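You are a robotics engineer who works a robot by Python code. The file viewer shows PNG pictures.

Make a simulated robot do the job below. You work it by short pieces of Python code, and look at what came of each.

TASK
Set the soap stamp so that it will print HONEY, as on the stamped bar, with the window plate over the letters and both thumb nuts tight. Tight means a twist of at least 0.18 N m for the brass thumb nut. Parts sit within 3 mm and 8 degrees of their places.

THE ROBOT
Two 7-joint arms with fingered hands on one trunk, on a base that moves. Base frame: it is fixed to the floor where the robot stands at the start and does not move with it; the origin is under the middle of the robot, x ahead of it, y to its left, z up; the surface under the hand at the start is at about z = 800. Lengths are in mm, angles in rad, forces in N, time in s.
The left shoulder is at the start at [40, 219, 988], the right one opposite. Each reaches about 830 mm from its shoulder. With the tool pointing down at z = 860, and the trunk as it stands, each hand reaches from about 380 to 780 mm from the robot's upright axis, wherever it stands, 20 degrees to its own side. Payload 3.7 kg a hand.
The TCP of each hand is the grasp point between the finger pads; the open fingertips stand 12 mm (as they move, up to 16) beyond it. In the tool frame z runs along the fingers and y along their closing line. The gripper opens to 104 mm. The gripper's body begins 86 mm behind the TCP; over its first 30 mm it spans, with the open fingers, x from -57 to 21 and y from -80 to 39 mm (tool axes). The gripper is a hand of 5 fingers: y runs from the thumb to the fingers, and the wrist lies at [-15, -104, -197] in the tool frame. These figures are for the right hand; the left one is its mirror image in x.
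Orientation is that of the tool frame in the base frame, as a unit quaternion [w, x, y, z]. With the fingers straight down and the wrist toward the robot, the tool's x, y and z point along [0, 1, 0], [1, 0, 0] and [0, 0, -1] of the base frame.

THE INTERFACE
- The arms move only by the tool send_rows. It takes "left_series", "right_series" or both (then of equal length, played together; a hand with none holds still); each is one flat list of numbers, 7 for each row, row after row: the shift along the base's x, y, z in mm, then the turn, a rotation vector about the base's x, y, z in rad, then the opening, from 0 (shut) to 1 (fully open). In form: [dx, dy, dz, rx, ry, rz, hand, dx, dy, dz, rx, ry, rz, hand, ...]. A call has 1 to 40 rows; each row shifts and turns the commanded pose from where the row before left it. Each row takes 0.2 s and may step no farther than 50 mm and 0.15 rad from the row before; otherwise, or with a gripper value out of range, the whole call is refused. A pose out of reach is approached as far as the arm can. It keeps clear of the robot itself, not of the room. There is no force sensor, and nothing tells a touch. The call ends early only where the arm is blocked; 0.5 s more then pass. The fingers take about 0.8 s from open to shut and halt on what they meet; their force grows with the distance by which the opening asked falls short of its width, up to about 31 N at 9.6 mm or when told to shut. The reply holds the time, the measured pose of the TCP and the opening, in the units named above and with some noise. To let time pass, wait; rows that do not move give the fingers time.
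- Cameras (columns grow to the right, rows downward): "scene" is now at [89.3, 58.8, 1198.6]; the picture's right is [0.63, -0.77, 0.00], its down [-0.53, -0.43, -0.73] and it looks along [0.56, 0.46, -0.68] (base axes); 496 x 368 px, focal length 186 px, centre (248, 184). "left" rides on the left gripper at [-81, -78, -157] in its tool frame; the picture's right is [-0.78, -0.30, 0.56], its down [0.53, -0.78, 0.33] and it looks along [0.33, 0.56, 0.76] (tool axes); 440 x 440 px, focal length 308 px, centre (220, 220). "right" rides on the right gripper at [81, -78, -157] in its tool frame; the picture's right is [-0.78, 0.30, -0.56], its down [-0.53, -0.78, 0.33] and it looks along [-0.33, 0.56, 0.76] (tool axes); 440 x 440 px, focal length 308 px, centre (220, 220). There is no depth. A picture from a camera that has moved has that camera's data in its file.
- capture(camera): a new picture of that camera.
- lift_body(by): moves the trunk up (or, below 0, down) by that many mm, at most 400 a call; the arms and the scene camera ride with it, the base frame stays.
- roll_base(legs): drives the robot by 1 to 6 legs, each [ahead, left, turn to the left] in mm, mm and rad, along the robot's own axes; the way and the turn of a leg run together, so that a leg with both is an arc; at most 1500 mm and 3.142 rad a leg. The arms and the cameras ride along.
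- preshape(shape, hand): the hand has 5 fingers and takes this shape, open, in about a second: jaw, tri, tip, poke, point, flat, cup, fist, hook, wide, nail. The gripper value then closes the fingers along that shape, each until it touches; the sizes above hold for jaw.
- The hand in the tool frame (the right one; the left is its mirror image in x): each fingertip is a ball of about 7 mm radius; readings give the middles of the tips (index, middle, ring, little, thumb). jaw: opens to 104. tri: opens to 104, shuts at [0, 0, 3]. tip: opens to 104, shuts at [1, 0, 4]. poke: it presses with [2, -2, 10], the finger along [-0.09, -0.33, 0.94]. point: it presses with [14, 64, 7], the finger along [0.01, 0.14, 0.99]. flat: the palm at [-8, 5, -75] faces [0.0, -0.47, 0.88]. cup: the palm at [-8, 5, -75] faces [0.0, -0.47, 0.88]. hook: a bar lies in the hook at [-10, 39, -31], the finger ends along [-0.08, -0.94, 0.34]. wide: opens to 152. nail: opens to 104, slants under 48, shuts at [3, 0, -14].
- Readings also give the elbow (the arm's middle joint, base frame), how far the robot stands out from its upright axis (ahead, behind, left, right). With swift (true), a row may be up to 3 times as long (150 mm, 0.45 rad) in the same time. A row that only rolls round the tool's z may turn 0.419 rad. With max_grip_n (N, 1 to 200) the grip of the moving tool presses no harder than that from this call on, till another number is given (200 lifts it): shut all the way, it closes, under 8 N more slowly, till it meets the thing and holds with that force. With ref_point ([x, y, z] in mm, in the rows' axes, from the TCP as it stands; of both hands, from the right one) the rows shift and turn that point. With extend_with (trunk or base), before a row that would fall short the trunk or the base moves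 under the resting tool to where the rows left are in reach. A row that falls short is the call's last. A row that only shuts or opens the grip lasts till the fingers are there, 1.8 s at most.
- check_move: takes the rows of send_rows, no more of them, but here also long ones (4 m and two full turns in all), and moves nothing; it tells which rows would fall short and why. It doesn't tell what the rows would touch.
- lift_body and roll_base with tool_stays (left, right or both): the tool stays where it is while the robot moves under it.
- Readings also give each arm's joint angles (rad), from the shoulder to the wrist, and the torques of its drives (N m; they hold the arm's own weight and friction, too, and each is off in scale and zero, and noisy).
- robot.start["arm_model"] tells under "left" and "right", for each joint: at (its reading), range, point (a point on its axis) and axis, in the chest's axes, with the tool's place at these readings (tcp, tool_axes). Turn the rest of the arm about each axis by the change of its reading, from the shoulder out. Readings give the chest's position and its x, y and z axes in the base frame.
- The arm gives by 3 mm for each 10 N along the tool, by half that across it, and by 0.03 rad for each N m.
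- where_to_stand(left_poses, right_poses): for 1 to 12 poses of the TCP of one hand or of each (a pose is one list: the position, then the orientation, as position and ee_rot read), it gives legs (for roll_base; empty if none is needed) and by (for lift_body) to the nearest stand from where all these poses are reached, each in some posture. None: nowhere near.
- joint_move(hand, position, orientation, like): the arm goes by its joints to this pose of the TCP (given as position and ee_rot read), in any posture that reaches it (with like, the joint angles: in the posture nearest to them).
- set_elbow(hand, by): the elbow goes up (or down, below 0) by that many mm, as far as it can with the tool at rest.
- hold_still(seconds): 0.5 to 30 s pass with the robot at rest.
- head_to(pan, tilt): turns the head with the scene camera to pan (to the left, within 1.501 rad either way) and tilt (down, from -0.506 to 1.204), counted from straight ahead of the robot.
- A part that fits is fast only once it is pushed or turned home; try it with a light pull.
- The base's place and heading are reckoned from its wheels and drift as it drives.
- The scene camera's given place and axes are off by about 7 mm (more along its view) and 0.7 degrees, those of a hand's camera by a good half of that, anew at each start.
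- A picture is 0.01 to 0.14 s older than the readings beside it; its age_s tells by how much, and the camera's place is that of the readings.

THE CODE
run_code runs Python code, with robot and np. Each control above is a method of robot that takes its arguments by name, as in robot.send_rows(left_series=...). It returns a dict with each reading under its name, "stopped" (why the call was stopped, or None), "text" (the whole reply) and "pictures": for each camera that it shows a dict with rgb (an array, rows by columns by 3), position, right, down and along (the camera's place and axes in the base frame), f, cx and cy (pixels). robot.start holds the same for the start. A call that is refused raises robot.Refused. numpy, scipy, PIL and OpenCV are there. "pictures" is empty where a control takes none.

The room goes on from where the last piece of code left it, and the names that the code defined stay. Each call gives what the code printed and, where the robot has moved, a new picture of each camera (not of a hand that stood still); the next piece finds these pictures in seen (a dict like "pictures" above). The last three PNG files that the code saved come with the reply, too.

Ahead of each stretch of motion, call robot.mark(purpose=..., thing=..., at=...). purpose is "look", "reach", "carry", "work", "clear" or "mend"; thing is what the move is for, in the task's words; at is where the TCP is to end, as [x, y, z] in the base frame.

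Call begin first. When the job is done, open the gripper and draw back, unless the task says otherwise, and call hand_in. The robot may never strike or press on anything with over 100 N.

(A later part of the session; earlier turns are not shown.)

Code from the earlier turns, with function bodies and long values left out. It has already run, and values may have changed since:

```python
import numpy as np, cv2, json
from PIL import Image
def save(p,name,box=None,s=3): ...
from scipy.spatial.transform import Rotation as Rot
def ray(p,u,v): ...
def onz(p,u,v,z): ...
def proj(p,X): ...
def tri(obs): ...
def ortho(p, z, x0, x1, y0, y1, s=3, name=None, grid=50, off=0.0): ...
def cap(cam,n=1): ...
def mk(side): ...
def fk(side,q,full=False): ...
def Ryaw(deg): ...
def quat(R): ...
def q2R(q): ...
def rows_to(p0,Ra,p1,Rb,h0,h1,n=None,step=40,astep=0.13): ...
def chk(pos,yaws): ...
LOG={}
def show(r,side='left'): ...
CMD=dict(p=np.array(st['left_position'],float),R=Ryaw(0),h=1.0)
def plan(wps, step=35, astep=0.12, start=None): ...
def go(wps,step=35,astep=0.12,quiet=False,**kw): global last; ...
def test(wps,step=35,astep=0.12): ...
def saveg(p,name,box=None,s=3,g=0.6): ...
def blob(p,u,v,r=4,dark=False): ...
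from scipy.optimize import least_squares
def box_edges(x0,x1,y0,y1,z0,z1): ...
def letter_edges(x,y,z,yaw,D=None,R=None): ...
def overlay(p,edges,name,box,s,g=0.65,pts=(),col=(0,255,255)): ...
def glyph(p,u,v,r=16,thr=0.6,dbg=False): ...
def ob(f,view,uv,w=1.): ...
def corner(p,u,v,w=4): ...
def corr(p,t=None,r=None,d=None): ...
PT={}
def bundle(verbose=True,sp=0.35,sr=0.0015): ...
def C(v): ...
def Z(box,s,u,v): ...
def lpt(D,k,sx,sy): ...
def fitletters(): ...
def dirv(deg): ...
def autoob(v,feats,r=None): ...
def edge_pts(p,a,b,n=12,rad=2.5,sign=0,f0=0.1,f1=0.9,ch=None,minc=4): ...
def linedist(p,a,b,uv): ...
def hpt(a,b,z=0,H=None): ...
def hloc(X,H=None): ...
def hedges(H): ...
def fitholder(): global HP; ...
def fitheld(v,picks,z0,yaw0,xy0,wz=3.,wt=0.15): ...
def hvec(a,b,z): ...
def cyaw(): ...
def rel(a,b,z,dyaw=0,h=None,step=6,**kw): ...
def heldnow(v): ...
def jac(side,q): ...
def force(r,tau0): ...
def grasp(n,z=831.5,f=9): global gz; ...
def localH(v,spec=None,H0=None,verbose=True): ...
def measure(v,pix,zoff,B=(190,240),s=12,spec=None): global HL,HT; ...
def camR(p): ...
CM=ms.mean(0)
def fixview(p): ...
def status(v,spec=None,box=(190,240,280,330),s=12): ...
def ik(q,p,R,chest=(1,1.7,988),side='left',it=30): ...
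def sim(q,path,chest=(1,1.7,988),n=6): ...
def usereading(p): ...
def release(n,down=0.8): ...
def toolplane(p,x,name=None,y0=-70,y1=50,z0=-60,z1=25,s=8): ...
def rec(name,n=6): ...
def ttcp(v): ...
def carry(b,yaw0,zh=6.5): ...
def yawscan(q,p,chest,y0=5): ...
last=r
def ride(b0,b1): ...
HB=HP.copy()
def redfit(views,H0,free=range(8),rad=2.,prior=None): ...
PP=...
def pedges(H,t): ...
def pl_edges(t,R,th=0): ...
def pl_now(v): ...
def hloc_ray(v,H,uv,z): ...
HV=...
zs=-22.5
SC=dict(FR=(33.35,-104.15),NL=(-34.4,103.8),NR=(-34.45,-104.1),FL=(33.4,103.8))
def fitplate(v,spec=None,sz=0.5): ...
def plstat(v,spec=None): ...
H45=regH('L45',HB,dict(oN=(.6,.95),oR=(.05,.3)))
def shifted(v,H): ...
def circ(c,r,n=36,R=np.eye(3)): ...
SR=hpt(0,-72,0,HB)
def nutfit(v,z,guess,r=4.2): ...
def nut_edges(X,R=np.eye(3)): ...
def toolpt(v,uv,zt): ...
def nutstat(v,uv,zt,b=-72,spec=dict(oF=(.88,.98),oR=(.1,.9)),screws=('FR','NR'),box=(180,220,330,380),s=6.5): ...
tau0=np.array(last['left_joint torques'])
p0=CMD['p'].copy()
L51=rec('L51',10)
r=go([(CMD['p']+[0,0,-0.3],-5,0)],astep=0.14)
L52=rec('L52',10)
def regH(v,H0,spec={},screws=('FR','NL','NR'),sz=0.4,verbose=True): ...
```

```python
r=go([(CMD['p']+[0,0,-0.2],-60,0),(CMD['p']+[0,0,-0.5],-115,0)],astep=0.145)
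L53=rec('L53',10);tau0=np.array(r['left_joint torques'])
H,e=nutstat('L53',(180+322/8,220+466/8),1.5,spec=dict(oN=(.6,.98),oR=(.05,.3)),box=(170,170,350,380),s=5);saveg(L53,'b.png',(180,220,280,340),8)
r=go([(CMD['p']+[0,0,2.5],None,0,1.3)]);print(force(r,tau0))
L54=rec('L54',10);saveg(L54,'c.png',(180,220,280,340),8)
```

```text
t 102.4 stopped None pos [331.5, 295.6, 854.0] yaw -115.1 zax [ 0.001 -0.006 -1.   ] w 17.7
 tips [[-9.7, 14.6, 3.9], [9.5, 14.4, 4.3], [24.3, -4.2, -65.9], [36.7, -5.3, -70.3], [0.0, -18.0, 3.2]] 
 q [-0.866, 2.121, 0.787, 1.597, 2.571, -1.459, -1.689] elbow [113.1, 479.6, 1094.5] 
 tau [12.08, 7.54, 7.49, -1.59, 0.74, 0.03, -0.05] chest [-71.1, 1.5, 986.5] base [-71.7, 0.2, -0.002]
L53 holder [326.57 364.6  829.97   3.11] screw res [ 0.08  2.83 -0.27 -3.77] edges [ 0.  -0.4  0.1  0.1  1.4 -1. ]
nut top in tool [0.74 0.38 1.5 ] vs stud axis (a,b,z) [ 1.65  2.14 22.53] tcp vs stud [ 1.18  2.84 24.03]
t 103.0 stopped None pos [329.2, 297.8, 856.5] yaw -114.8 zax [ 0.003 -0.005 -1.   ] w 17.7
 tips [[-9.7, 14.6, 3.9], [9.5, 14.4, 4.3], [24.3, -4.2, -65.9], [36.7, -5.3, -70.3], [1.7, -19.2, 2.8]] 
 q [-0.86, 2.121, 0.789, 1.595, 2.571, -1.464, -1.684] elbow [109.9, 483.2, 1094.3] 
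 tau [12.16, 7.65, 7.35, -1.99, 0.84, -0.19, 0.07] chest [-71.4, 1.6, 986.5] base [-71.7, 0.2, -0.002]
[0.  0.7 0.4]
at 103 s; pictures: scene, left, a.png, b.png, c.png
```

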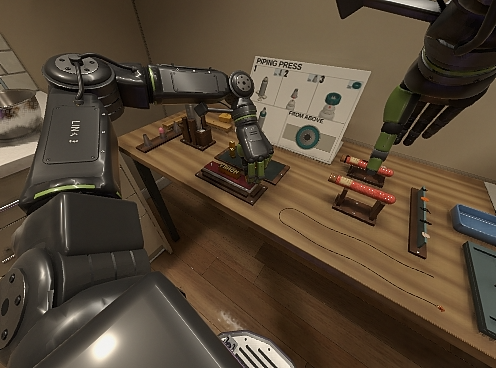

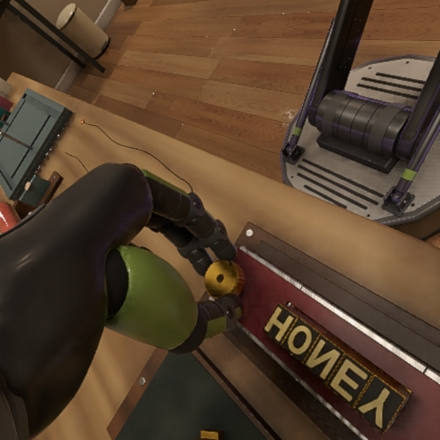

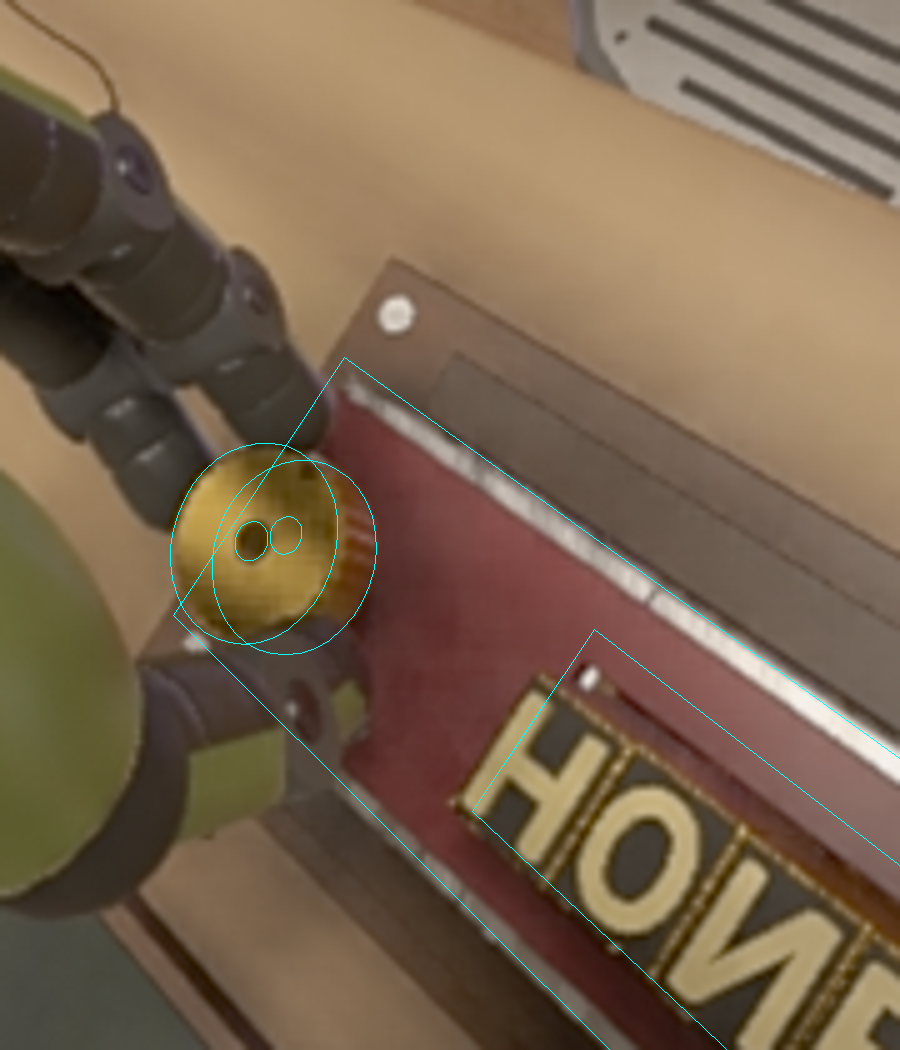

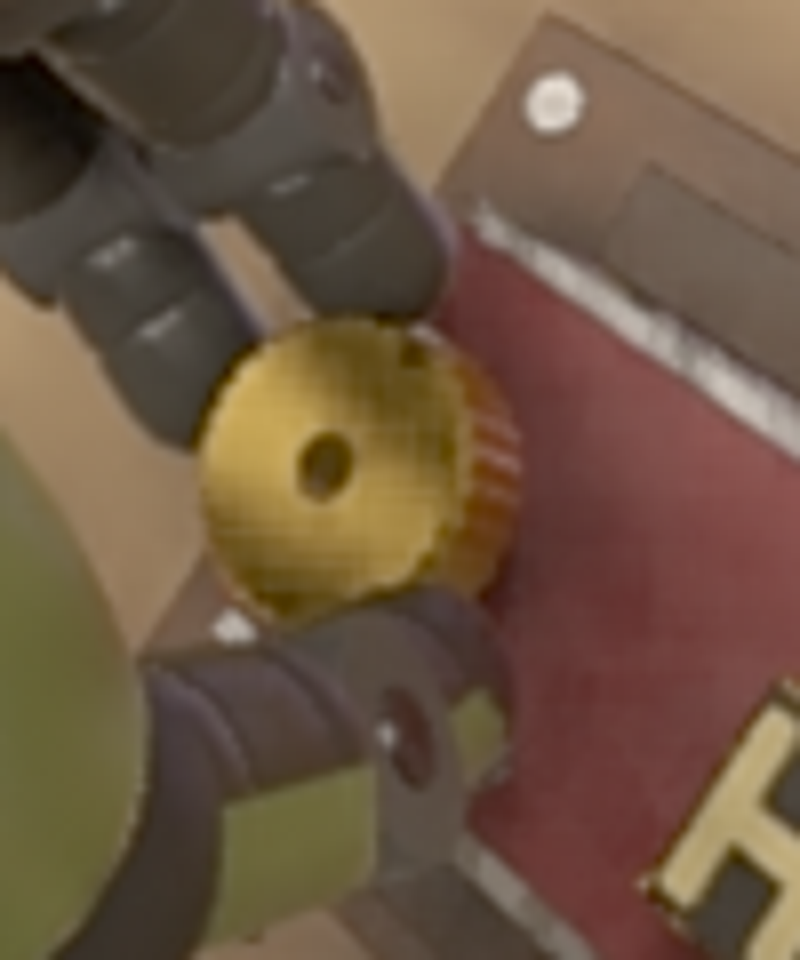

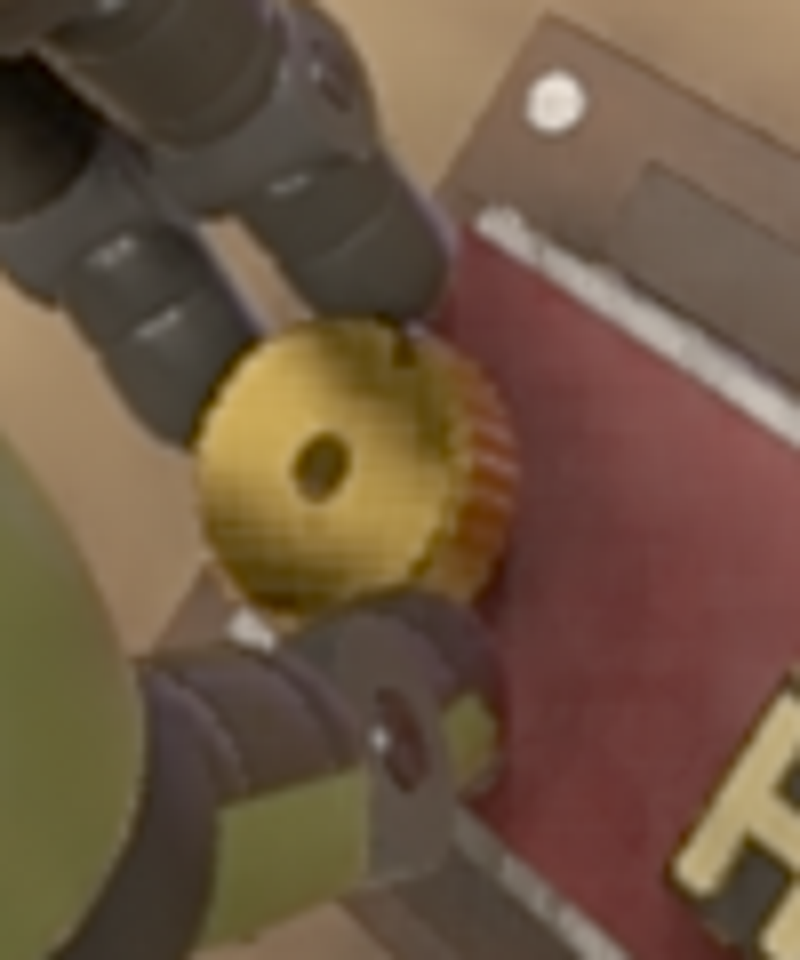

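```python
for v in ['L53','L54']:
    p=C(v);q=LOG[v]
    print(v,'tcp',q['tcp'],'pic-tcp',(q['pos_pic']-q['R']@CM).round(1))
    b=blob(p,249,233,8);m=blob(p,142.5,380.5,6)
    print(' NR',onz(p,*b,HB[2]+zs).round(1),'exp',hpt(*SC['NR'],zs,HB).round(1),' msR',onz(p,*m,808.7).round(1),PT['msR'].round(1))
H53=regH('L53',HB,dict(oN=(.15,.85),oF=(.45,.72)),screws=('NR',))
H54=regH('L54',HB,dict(oN=(.15,.85),oF=(.45,.72)),screws=('NR',))
for v,H,n in [('L53',H53,'a.png'),('L54',H54,'b.png')]:
    p=LOG[v];uv=blob(p,220.3,278.3,5.5,True);Xt=toolpt(v,uv,1.5);X=p['tcp']+p['R']@Xt;print(v,uv,Xt.round(2),(hloc(X,H)-[0,-72,0]).round(2))
    tops=box_edges(-8.8,8.8,-33,35.3,22.3,22.3);Pn=PP.copy();Pn[:4]=H[:4]+[0,0,3,0]
    overlay(C(v),nut_edges(X)+list(hedges(H).values())[4:]+list(hedges(Pn).values())+[(hpt(*a,H),hpt(*b,H)) for a,b in tops]+circ(hpt(0,-72,13.5,H),2.5),n,(190,210,440,440),4.5)
```

```text
L53 tcp [331.5 295.6 854. ] pic-tcp [333.  295.  853.2]
 NR [300.  261.2 807.8] exp [299.7 262.1 807.8]  msR [454.3 261.1 808.7] [454.1 262.9 808.6]
L54 tcp [329.2 297.8 856.5] pic-tcp [332.4 296.6 856.1]
 NR [297.9 261.9 807.8] exp [299.7 262.1 807.8]  msR [452.4 264.1 808.7] [454.1 262.9 808.6]
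L53 holder [323.94 368.1  829.93   5.64] screw res [ 0.15 -0.27] edges [-1.  -0.1  0.5 -0.3 -0.   0.4  0.9  1.2]
L54 holder [322.2  369.28 830.65   5.55] screw res [-0.01  0.02] edges [-0.1  0.5  0.2  0.2  1.4 -0.  -0.3 -0.5 -0.4 -0.3 -0.3]
L53 (np.float64(220.9013474360317), np.float64(278.0830418542954)) [0.26 0.24 1.5 ] [ 0.5  -1.25 22.57]
L54 (np.float64(220.3247809417822), np.float64(278.3207574858904)) [0.7  0.31 1.5 ] [ 0.5  -0.45 24.36]
at 103 s; pictures: a.png, b.png
```

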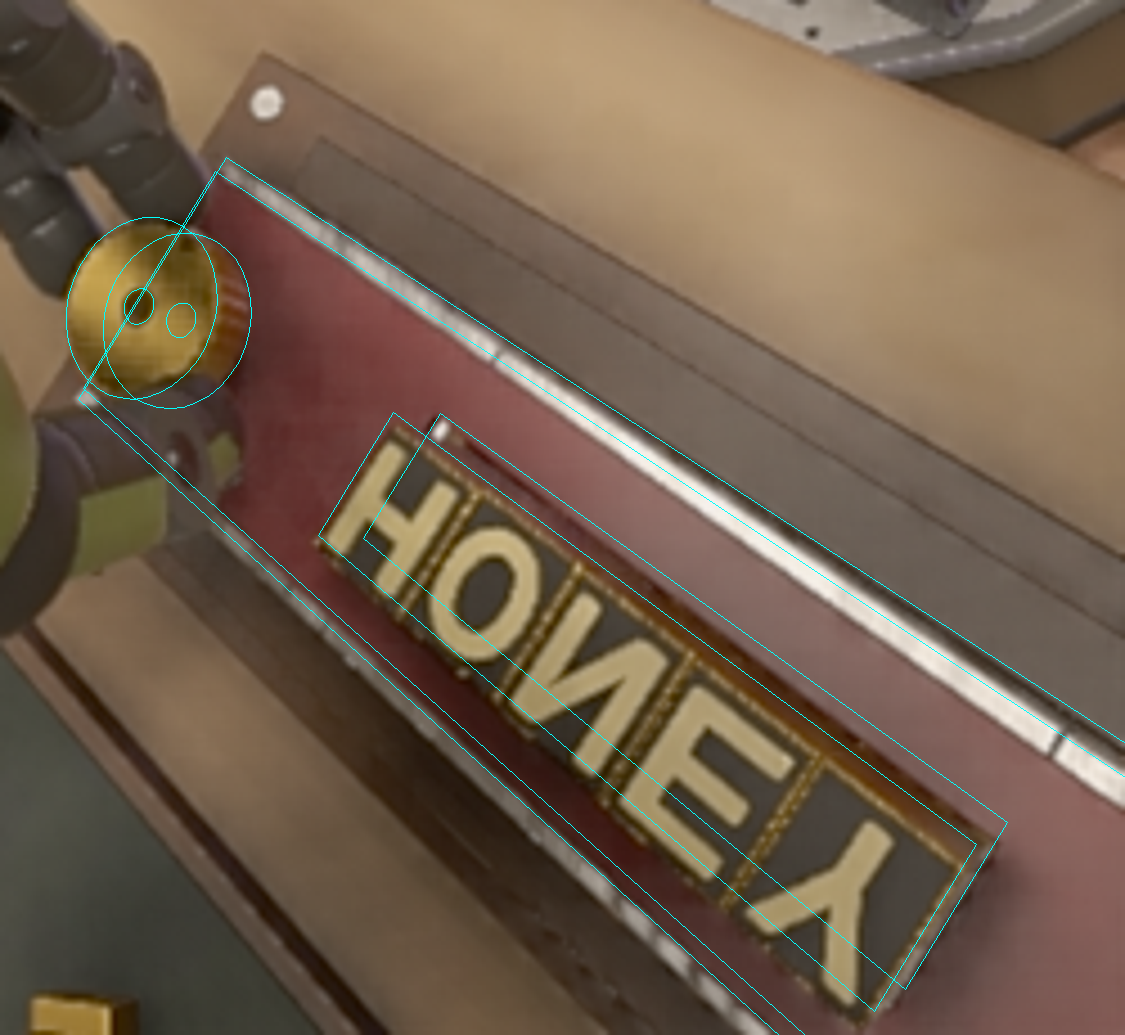

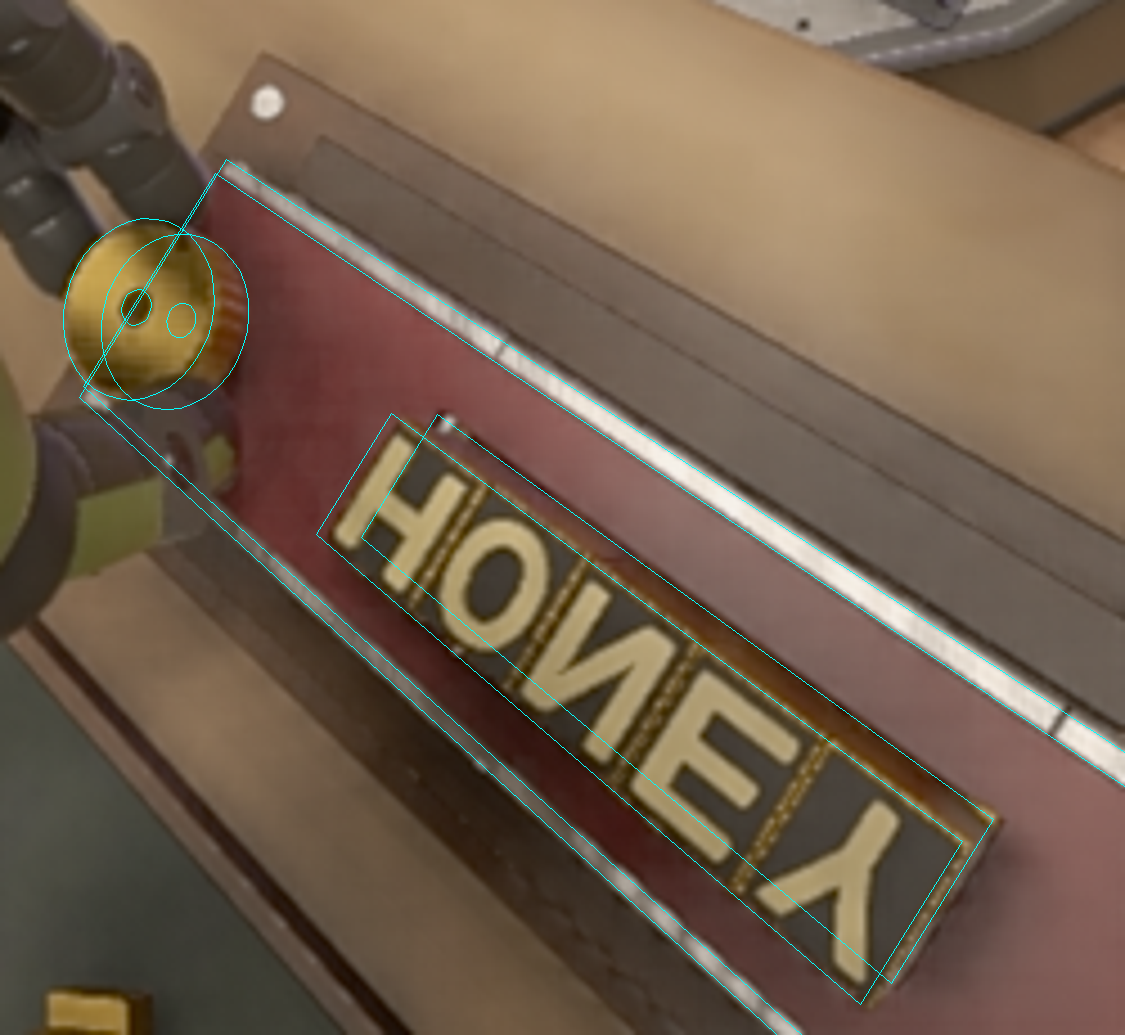

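```python
def track(pa,pb,pts,w=15):
    A=cv2.cvtColor(np.clip(pa['rgb'],0,255).astype(np.uint8),cv2.COLOR_RGB2GRAY);B_=cv2.cvtColor(np.clip(pb['rgb'],0,255).astype(np.uint8),cv2.COLOR_RGB2GRAY)
    q,st_,er=cv2.calcOpticalFlowPyrLK(A,B_,np.float32(pts).reshape(-1,1,2)-.5,None,winSize=(w,w),maxLevel=1)
    return q.reshape(-1,2)+.5
stat=[((249,233),807.8),((248.5,222),806.5),((142.5,380.5),808.7),((215,433),839),((83,122),803),((289,155),150),((335,105),250),((395,205),150),((100,70),0),((70,125),810),((380,70),100),((198,348),808)]
mov=[((241,247),830.3),((301,289),830.3),((425,376),830.3),((287,306),832),((272,328),854),((303,340),854),((345,385),854),((380,410),854),((260.5,331),852.6),((220.8,278),852.5)]
pa=C('L53');Xs=[onz(pa,*uv,z) for uv,z in stat];us=track(L53,L54,[uv for uv,z in stat])
def camx(x):
    q=dict(pa);dR=Rot.from_rotvec(np.radians(x[3:])).as_matrix();q['position']=L53['tcp']+dR@(pa['position']-L53['tcp'])+x[:3]
    for k in('right','down','along'): q[k]=dR@pa[k]
    return q
s=least_squares(lambda x:np.ravel([proj(camx(x),X)-u for X,u in zip(Xs,us)]),np.zeros(6),loss='soft_l1',f_scale=.2)
print('hand moved',s.x.round(2),'res',s.fun.round(1))
um=track(L53,L54,[uv for uv,z in mov],11)
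for (uv,z),u in zip(mov,um):
    X=onz(pa,*uv,z);print(hloc(X,HB).round(),'seen',(u-uv).round(2),'if static',(proj(camx(s.x),X)-uv).round(2),'per mm up',(proj(camx(s.x),X+[0,0,1])-proj(camx(s.x),X)).round(2))
```

```text
hand moved [ 0.26  0.33  1.56  0.29 -0.29 -0.69] res [-0.1 -0.2 -0.2 -0.  -0.2  0.2  0.1 -0.1  0.2  0.1 -0.  -0.2 -0.2 -0.
 -0.1  0.1  0.1  0.   1.1 -2.6 -0.  -0.1  0.9  1.2]
[-22. -89.   0.] seen [ 0.45 -0.24] if static [ 0.46 -0.2 ] per mm up [-0.7  -0.37]
[-20. -35.   0.] seen [ 0.83 -1.29] if static [ 0.79 -1.39] per mm up [-0.58 -0.27]
[-18.  35.   0.] seen [ 0.31 -4.73] if static [ 0.62 -4.41] per mm up [-0.11  0.09]
[ -7. -37.   2.] seen [ 1.58 -1.43] if static [ 1.15 -1.34] per mm up [-0.64 -0.2 ]
[  4. -28.  24.] seen [ 2.12 -1.44] if static [ 1.85 -1.41] per mm up [-0.79 -0.13]
[ -1. -11.  24.] seen [ 2.03 -2.05] if static [ 1.8  -2.05] per mm up [-0.69 -0.08]
[ 3. 14. 24.] seen [ 2.3 -3.3] if static [ 2.06 -3.33] per mm up [-0.54  0.15]
[ 2. 29. 24.] seen [ 1.96 -4.67] if static [ 1.97 -4.33] per mm up [-0.38  0.3 ]
[ 10. -33.  22.] seen [ 2.01 -1.5 ] if static [ 1.94 -1.25] per mm up [-0.82 -0.11]
[  1. -74.  22.] seen [-0.54  0.15] if static [ 1.26 -0.18] per mm up [-0.87 -0.3 ]
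at 103 s; pictures: none, as the robot has not moved
```

```python
ims=[]
for v in ['L47','L49','L51','L52','L53','L54']:
    ims.append(overlay(C(v),[],None,(198,253,252,307),8,g=.55))
W=Image.new('RGB',(432*3,864))
for i,im in enumerate(ims): W.paste(im,(432*(i%3),432*(i//3)))
W.save('a.png')
ims=[]
for v,H,b in [('L45',H45,-72),('L46',HB,-72),('L48',HB,-72),('L52',HB,72),('L30',HV['L30'],-72),('L35',HV['L35'],72)]:
    if v in('L46','L48'): H=regH(v,HB,dict(oN=(.85,.98),oR=(.1,.6)),screws=('NR',))
    if v=='L52': H=regH(v,HB,dict(oN=(.1,.98),oR=(.1,.9)),screws=('NR','FR'))
    c=proj(C(v),hpt(0,b,8,H)).astype(int);box=(c[0]-18,c[1]-18,c[0]+18,c[1]+18)
    ims.append(overlay(C(v),circ(hpt(0,b,14,H),2.5,n=20),None,box,12,g=.7,pts=[hpt(0,b,z,H) for z in(0,3,10,14)]))
W=Image.new('RGB',(432*3,864))
for i,im in enumerate(ims): W.paste(im,(432*(i%3),432*(i//3)))
W.save('b.png')
S=cap('scene',6);save(S,'c.png',(225,140,285,200),15)
```

```text
L46 holder [321.99 369.14 830.26   5.66] screw res [ 0.08 -0.12] edges [ 0.1 -0.1 -0.1 -0.1  0.1  0.1  0.1  0.1  0.1 -0. ]
L48 holder [322.19 369.13 830.37   5.66] screw res [-0.13 -0.16] edges [-0.5 -0.4  0.   0.   0.  -0.1  0.   0. ]
L52 holder [322.68 369.24 830.48   5.81] screw res [-0.01 -0.02 -0.23  0.48] edges [ 0.1  0.1  0.4  0.3 -1.4  0.5 -0.2 -0.2 -0.1 -0.5 -0.1 -0.2]
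at 103 s; pictures: a.png, b.png, c.png
```

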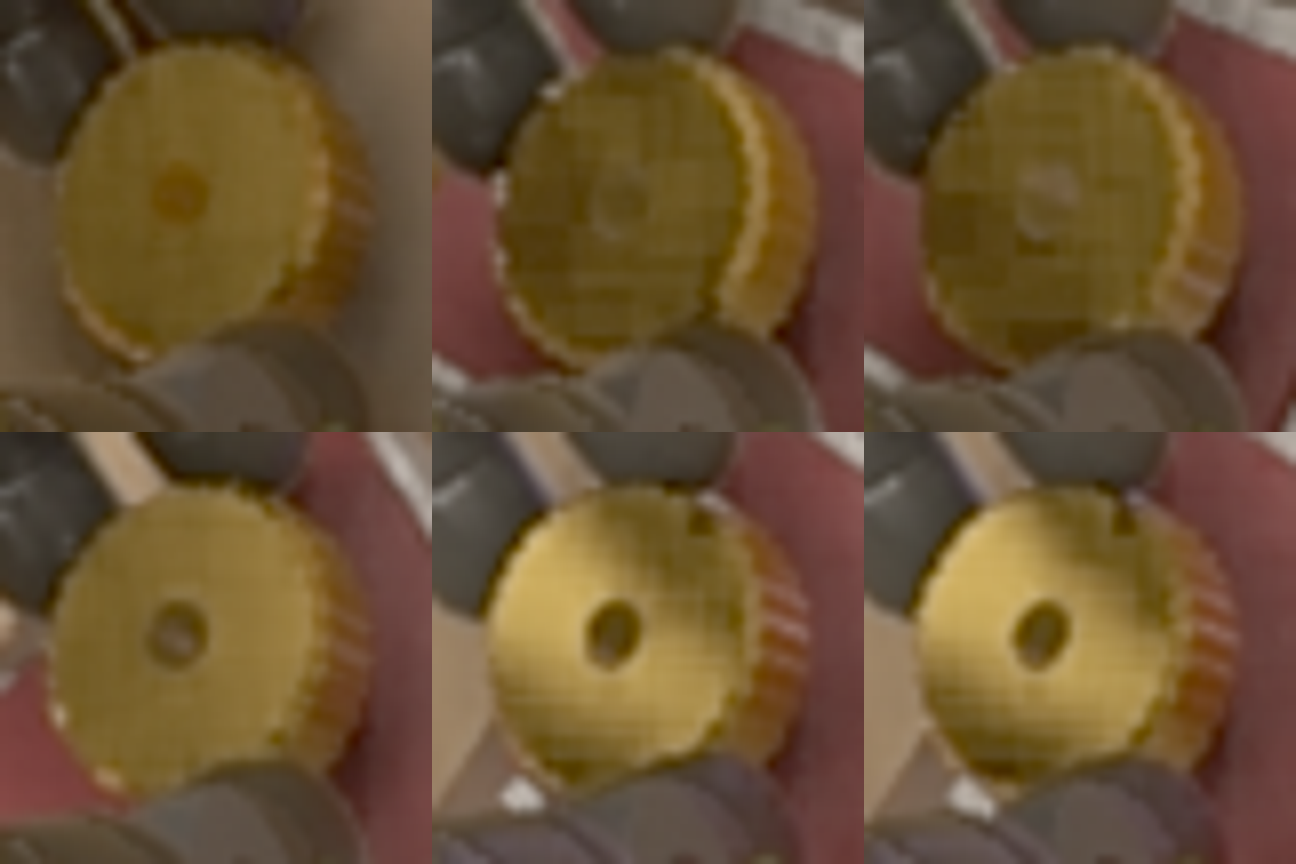

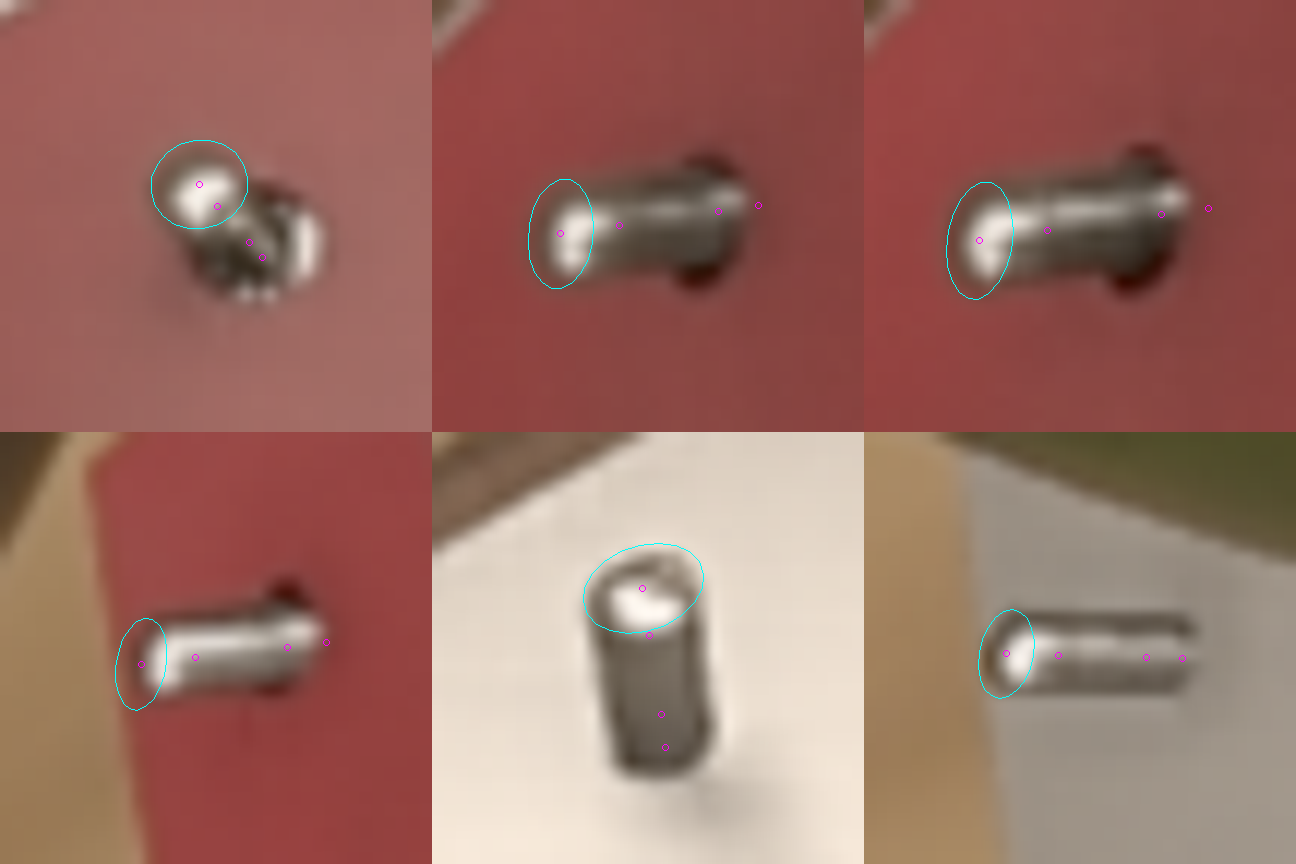

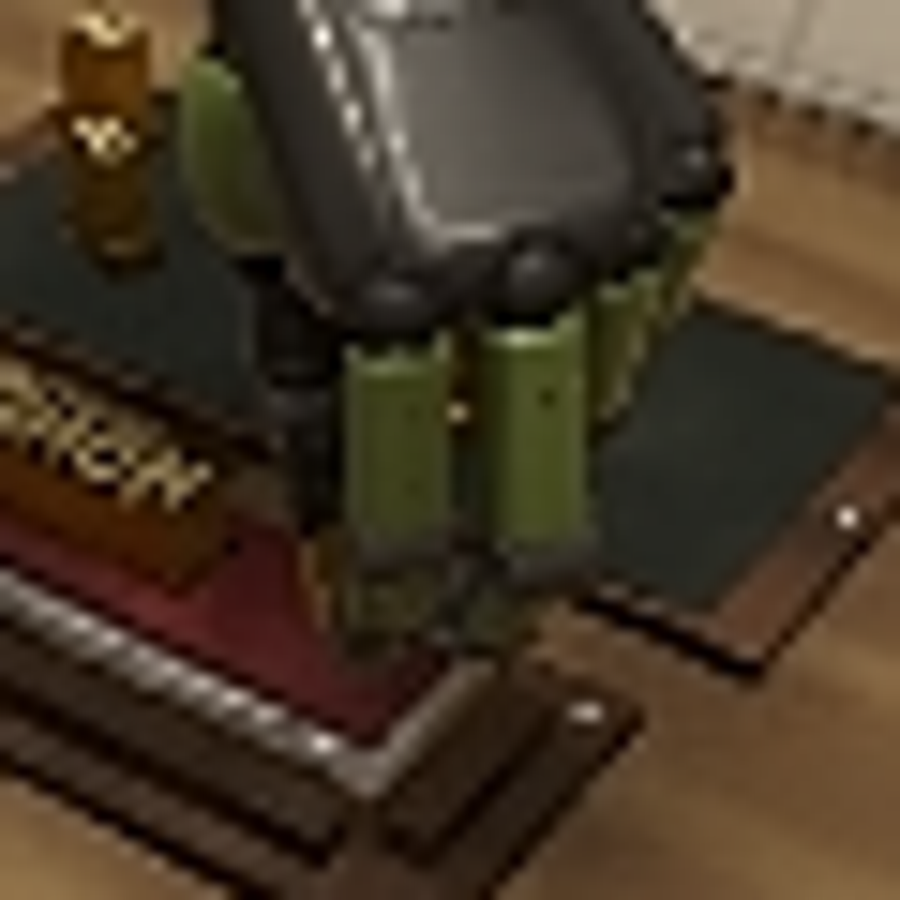

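```python
print([l for l in last['text'].split('\n') if 'allow' in l],CMD['p'])
robot.mark(purpose='work',thing='brass thumb nut',at=(SR+[0,0,23]).tolist())
tau0=np.array(last['left_joint torques']);p0=CMD['p'].copy()
r=go([(p0+hvec(-0.5,0.8,-0.5),None,0,2),(p0+hvec(-0.5,0.8,-4.0),None,0,1.2)]);print(force(r,tau0),CMD['p'])
L55=rec('L55',10)
def flow(vb):
    pb=LOG[vb];us=track(L53,pb,[uv for uv,z in stat]+[uv for uv,z in mov[:-1]]);X_=Xs+[onz(pa,*uv,z) for uv,z in mov[:-1]]
    s=least_squares(lambda x:np.ravel([proj(camx(x),X)-u for X,u in zip(X_,us)]),np.zeros(6),loss='soft_l1',f_scale=.2)
    print('hand moved vs L53',s.x.round(2),'rms',np.median(np.abs(s.fun)).round(2),'hole px',np.round(blob(pb,220.3,278.3,5.5,True),2))
flow('L54');flow('L55')
saveg(L55,'a.png',(180,220,280,340),8)
```

```text
["left joints allow a turn about the tool's z of: [1.745, -4.189]"] [329.29397705 296.6326088  855.2       ]
t 104.1 stopped None pos [329.5, 297.2, 853.7] yaw -114.8 zax [ 0.003 -0.005 -1.   ] w 17.7
 tips [[-9.7, 14.6, 3.9], [9.5, 14.4, 4.3], [24.3, -4.2, -65.9], [36.7, -5.3, -70.3], [1.7, -19.2, 2.8]] 
 q [-0.864, 2.117, 0.785, 1.599, 2.567, -1.459, -1.686] elbow [110.7, 482.9, 1088.3] 
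 tau [11.56, 6.94, 7.17, -1.75, 0.73, -0.03, -0.02] chest [-71.4, 1.7, 986.5] base [-71.7, 0.2, -0.002]
[-0.3  0.4 -1.3] [328.71298002 297.37587353 851.2       ]
hand moved vs L53 [ 0.28  0.37  1.7   0.3  -0.28 -0.69] rms 0.12 hole px [220.32 278.32]
hand moved vs L53 [-0.55  1.17  0.04  0.32 -0.28 -0.66] rms 0.08 hole px [220.32 278.27]
at 104 s; pictures: scene, a.png
```

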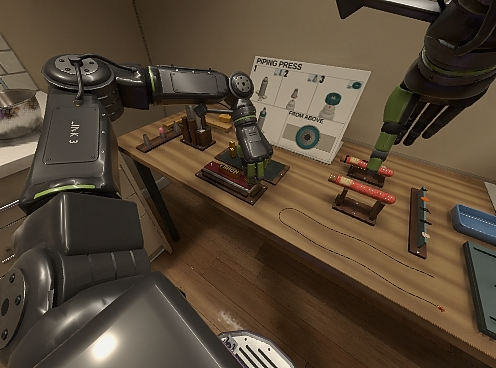

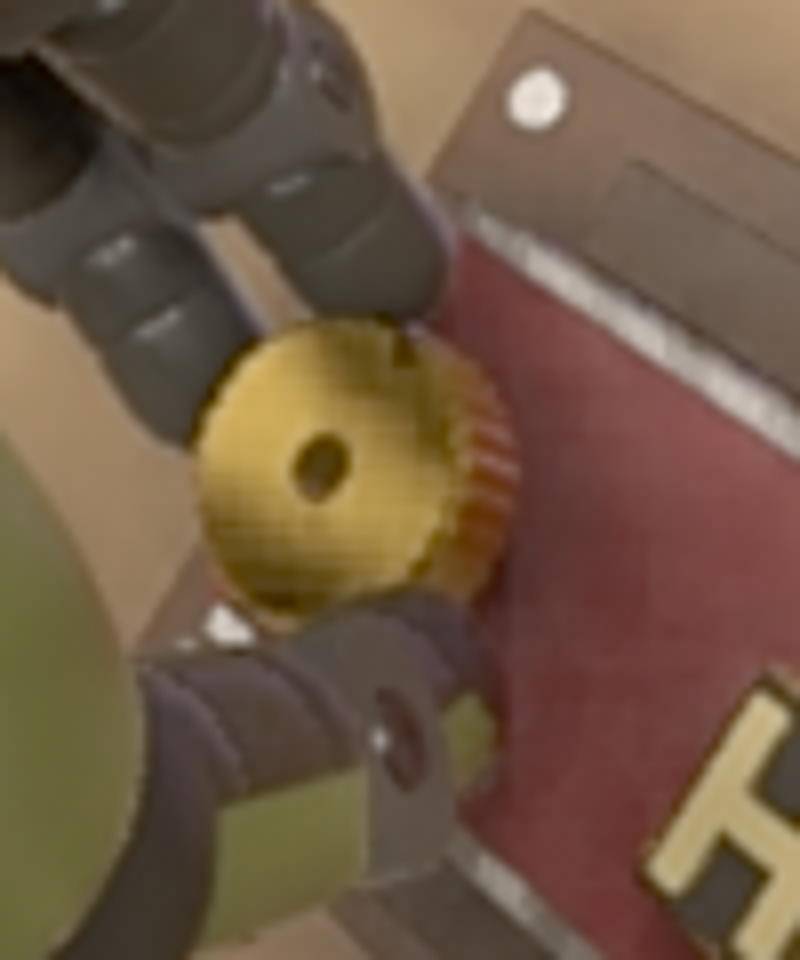

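```python
tau1=np.array(last['left_joint torques']);p0=CMD['p'].copy()
r=go([(p0+[0,0,-2.0],None,0,1.0)]);print(force(r,tau0),force(r,tau1),CMD['p'])
L56=rec('L56',10);flow('L56')
saveg(L56,'a.png',(180,220,280,340),8)
```

```text
t 104.6 stopped None pos [329.7, 296.7, 852.0] yaw -114.8 zax [ 0.003 -0.005 -1.   ] w 17.7
 tips [[-9.7, 14.6, 3.9], [9.5, 14.4, 4.3], [24.3, -4.2, -65.9], [36.7, -5.3, -70.3], [1.7, -19.2, 2.8]] 
 q [-0.869, 2.117, 0.785, 1.6, 2.566, -1.454, -1.689] elbow [110.3, 483.1, 1088.5] 
 tau [11.57, 6.83, 7.55, -1.8, 0.73, -0.08, -0.01] chest [-71.4, 1.6, 986.5] base [-71.7, 0.2, -0.002]
[-0.3  0.3 -0.8] [ 0.  -0.   0.5] [328.71298002 297.37587353 849.2       ]
hand moved vs L53 [-0.35  0.5  -2.39  0.32 -0.29 -0.68] rms 0.09 hole px [220.3  278.26]
at 105 s; pictures: scene, a.png
```

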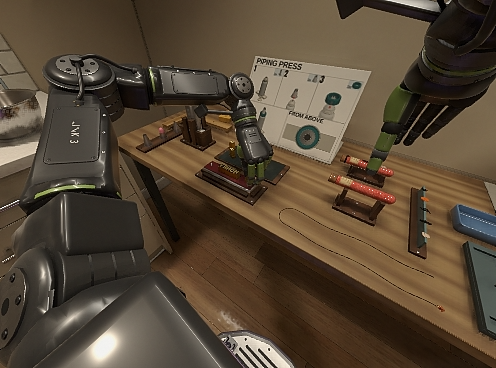

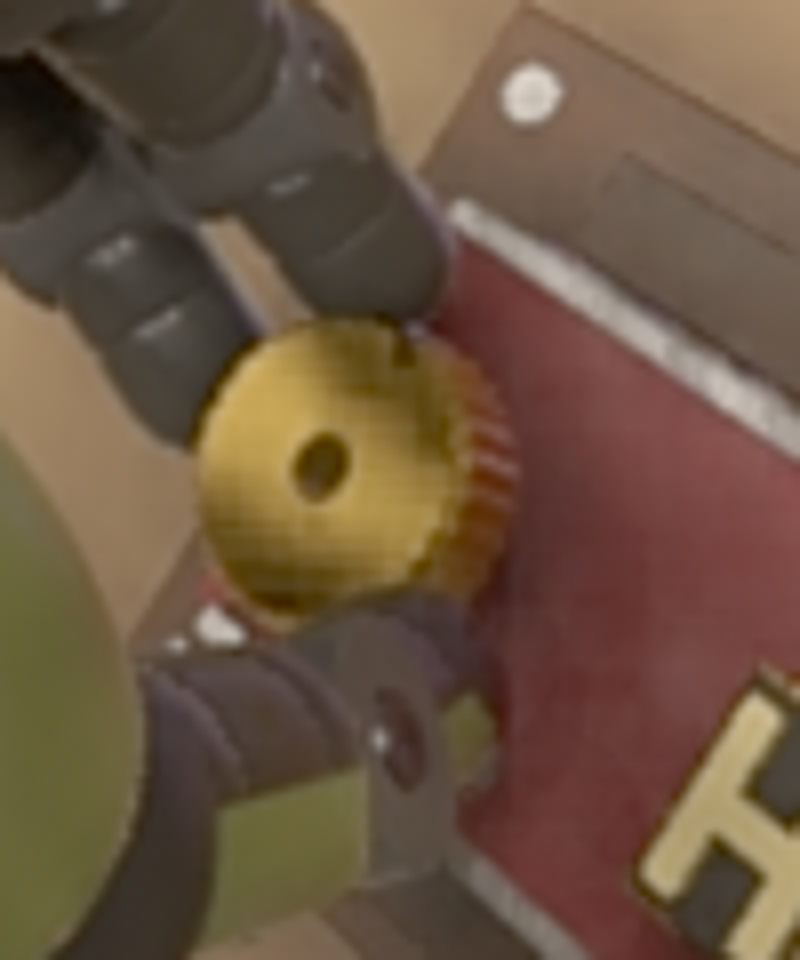

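```python
tau1=np.array(last['left_joint torques']);p0=CMD['p'].copy()
r=go([(p0+[0,0,-2.5],None,0,1.3)]);print(force(r,tau0),force(r,tau1),CMD['p'])
L57=rec('L57',10);flow('L57')
saveg(L57,'a.png',(180,220,280,340),8)
```

```text
t 105.2 stopped None pos [330.1, 297.6, 850.0] yaw -114.8 zax [ 0.003 -0.007 -1.   ] w 17.7
 tips [[-9.7, 14.6, 3.9], [8.7, 14.6, 4.4], [24.3, -4.2, -65.9], [36.7, -5.3, -70.3], [1.5, -17.5, 3.0]] 
 q [-0.873, 2.117, 0.784, 1.6, 2.564, -1.45, -1.691] elbow [112.4, 482.5, 1091.5] 
 tau [11.31, 6.55, 7.22, -1.92, 0.59, -0.07, -0.01] chest [-71.4, 1.5, 986.5] base [-71.7, 0.2, -0.002]
[-0.2  1.1 -1.5] [ 0.   0.8 -0.7] [328.71298002 297.37587353 846.7       ]
hand moved vs L53 [-0.26  0.93 -4.47  0.31 -0.3  -0.69] rms 0.06 hole px [220.11 278.25]
at 105 s; pictures: scene, a.png
```

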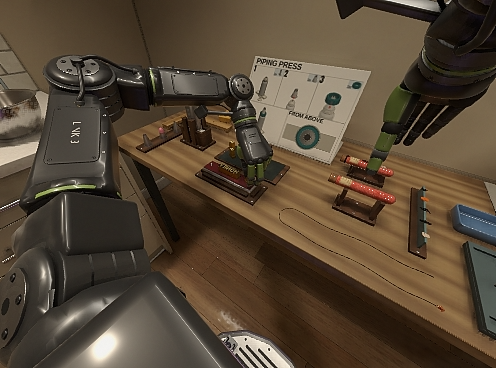

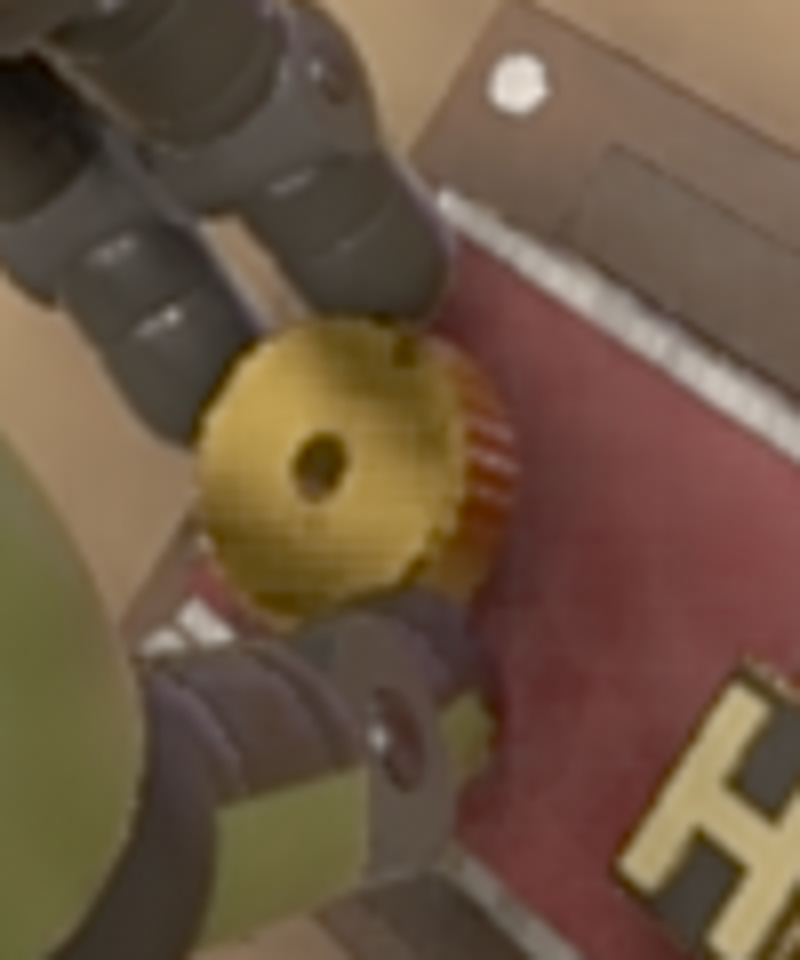

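```python
tau1=np.array(last['left_joint torques']);p0=CMD['p'].copy()
r=go([(p0+[0,0,-2.0],None,0,1.0)]);print(force(r,tau0),force(r,tau1),CMD['p'])
L58=rec('L58',10);flow('L58')
saveg(L58,'a.png',(180,220,280,340),8)
```

```text
t 105.9 stopped None pos [330.3, 297.6, 848.9] yaw -114.8 zax [ 0.003 -0.007 -1.   ] w 18.0
 tips [[-9.7, 14.6, 3.9], [8.7, 14.6, 4.4], [24.3, -4.2, -65.9], [36.7, -5.3, -70.3], [1.5, -17.5, 3.0]] 
 q [-0.876, 2.117, 0.784, 1.6, 2.564, -1.449, -1.695] elbow [111.4, 482.8, 1086.5] 
 tau [10.04, 7.04, 5.6, -1.37, 0.19, -0.03, -0.05] chest [-71.7, 1.2, 987.0] base [-71.7, 0.2, -0.002]
[-0.5  0.4 -5.8] [-0.3 -0.7 -4.3] [328.71298002 297.37587353 844.7       ]
hand moved vs L53 [-0.23  0.9  -5.4   0.29 -0.36 -0.67] rms 0.09 hole px [219.4  277.94]
at 106 s; pictures: scene, a.png
```

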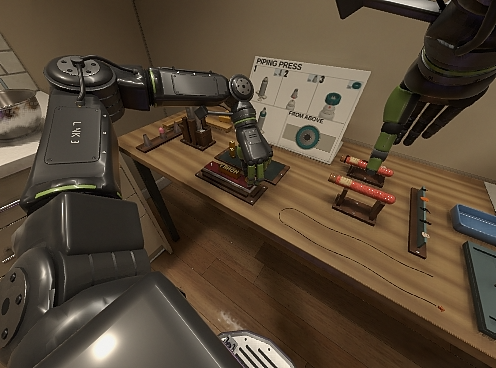

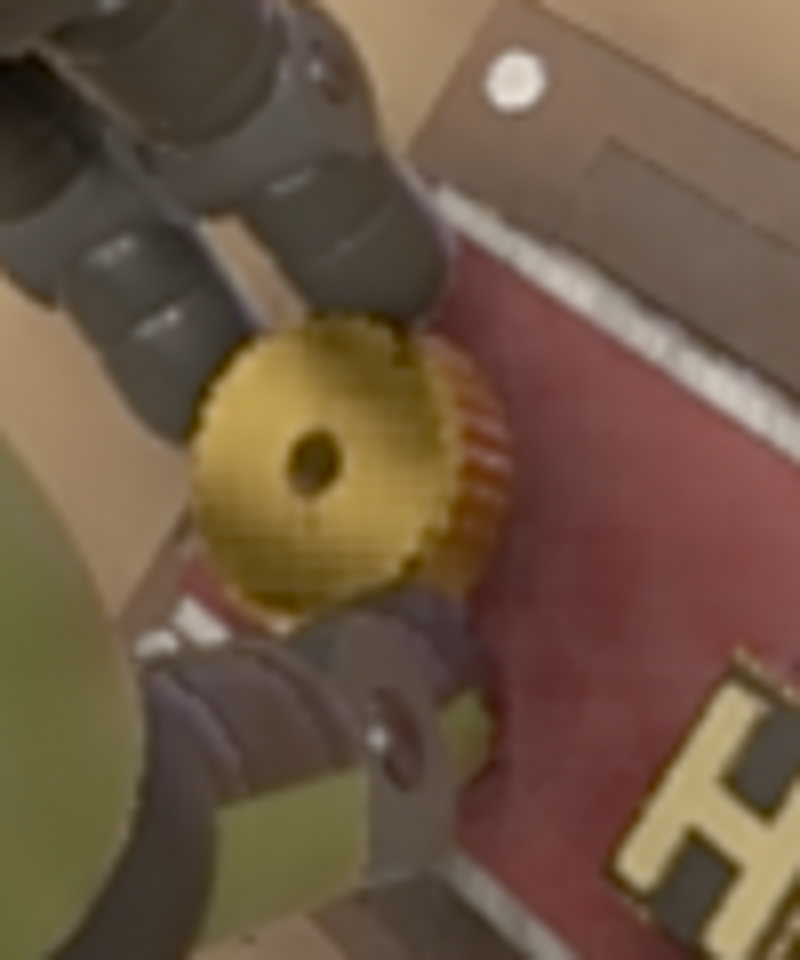

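```python
ch=np.array(last['chest position']);p=CMD['p']
q=sim(last['left_joint angles'],[(p.round(),y) for y in(-140,-160,-180,-200,-160,-90,-30,30,60,80)],ch)
def roll_rows(deg,h,step=0.3):
    n=int(np.ceil(abs(np.radians(deg))/step));return [0,0,0,0,0,float(np.radians(deg)/n),float(h)]*n
print(robot.check_move(left_series=roll_rows(-50,0)+roll_rows(225,0)+roll_rows(-225,0))['text'])
```

```text
[329. 297. 845.] -140 q [-0.98  2.25  0.84  1.5   2.53 -1.66 -2.05] elbow [ 149.  456. 1095.] wrist [ 419.  353. 1042.] err 0.0
[329. 297. 845.] -160 q [-1.02  2.33  0.88  1.48  2.45 -1.79 -2.3 ] elbow [ 170.  437. 1098.] wrist [ 432.  319. 1042.] err 0.0
[329. 297. 845.] -180 q [-1.03  2.39  0.91  1.5   2.34 -1.88 -2.55] elbow [ 183.  423. 1102.] wrist [ 433.  282. 1042.] err 0.0
[329. 297. 845.] -200 q [-1.03  2.43  0.93  1.58  2.19 -1.93 -2.79] elbow [ 189.  413. 1107.] wrist [ 422.  247. 1042.] err 0.0
[329. 297. 845.] -160 q [-1.02  2.33  0.88  1.48  2.45 -1.79 -2.3 ] elbow [ 170.  438. 1098.] wrist [ 432.  319. 1042.] err 0.0
[329. 297. 845.] -90 q [-0.75  1.97  0.69  1.75  2.47 -1.2  -1.31] elbow [  72.  505. 1078.] wrist [ 344.  401. 1042.] err 0.0
[329. 297. 845.] -30 q [-0.27  1.76  0.36  2.18  1.66 -0.9   0.18] elbow [   4.  528. 1049.] wrist [ 246.  362. 1042.] err 0.0
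[329. 297. 845.] 30 q [-0.44  2.18  0.47  2.36  1.25 -1.21  1.78] elbow [  64.  473. 1153.] wrist [ 231.  258. 1042.] err 0.1
[329. 297. 845.] 60 q [-0.57  2.41  0.56  2.25  1.48 -1.4   2.26] elbow [ 113.  421. 1185.] wrist [ 264.  214. 1042.] err 0.0
[329. 297. 845.] 80 q [-0.63  2.52  0.59  2.12  1.68 -1.5   2.5 ] elbow [ 138.  394. 1192.] wrist [ 296.  197. 1042.] err 0.0
every row is in reach
left fingertips at the last pose, as now bent (base frame): [[313.0, 302.0, 842.0], [317.0, 284.0, 842.0], [340.0, 274.0, 912.0], [344.0, 263.0, 916.0], [347.0, 301.0, 843.0]]
at 106 s; pictures: scene
```

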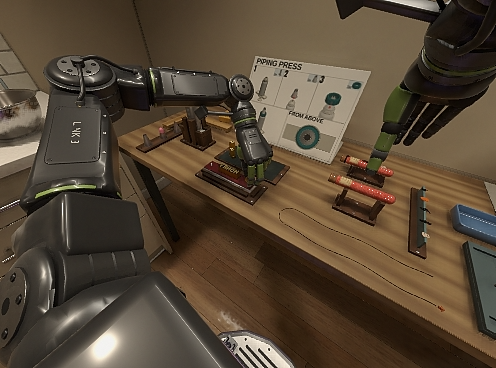

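```python
def roll(to,h=None,step=0.22,quiet=False,pre=[],post=[],**kw):
    global last,YAW
    h=CMD['h'] if h is None else h
    rows=list(pre)+roll_rows(to-YAW,h,step)+list(post)
    r=robot.send_rows(left_series=rows,**kw);last=r
    A=np.array(rows).reshape(-1,7);CMD['p']=CMD['p']+A[:,:3].sum(0);CMD['R']=Rot.from_euler('z',to-YAW,degrees=True).as_matrix()@CMD['R'];CMD['h']=A[-1,6];YAW=to
    if not quiet or r['stopped']: show(r)
    return r
YAW=cyaw();print(YAW)
robot.mark(purpose='work',thing='brass thumb nut',at=(SR+[0,0,18]).tolist())
r=roll(-175,0,0.2)
L59=rec('L59',6)
r=go([(None,None,0.28)])
L60=rec('L60',8)
saveg(L59,'a.png',(180,220,280,340),8);saveg(L60,'b.png',(180,220,280,340),8)
```

```text
-115.0
t 107.5 stopped None pos [329.9, 297.4, 848.7] yaw -174.6 zax [-0.003 -0.    -1.   ] w 15.5
 tips [[-9.7, 14.6, 3.9], [8.3, 14.2, 4.0], [24.3, -4.2, -65.9], [36.7, -5.3, -70.3], [0.1, -17.5, 3.7]] 
 q [-0.993, 2.4, 0.852, 1.487, 2.405, -1.855, -2.498] elbow [180.4, 419.7, 1108.3] 
 tau [12.63, 3.85, 4.76, -1.72, -0.24, -0.16, -0.05] chest [-71.1, 0.6, 986.5] base [-71.7, 0.2, -0.002]
t 108.8 stopped None pos [329.1, 297.2, 846.4] yaw -174.5 zax [-0.001  0.001 -1.   ] w 28.3
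 tips [[-7.6, 22.2, 3.3], [8.1, 22.6, 4.1], [24.7, -6.8, -57.3], [36.8, -8.7, -64.4], [-0.7, -23.1, 3.5]] 
 q [-0.995, 2.4, 0.85, 1.491, 2.4, -1.85, -2.499] elbow [179.7, 422.3, 1109.3] 
 tau [13.65, 3.6, 6.15, -2.0, 0.46, -0.61, 0.02] chest [-71.3, 0.6, 985.6] base [-71.6, 0.2, -0.002]
at 109 s; pictures: scene, left, a.png, b.png
```

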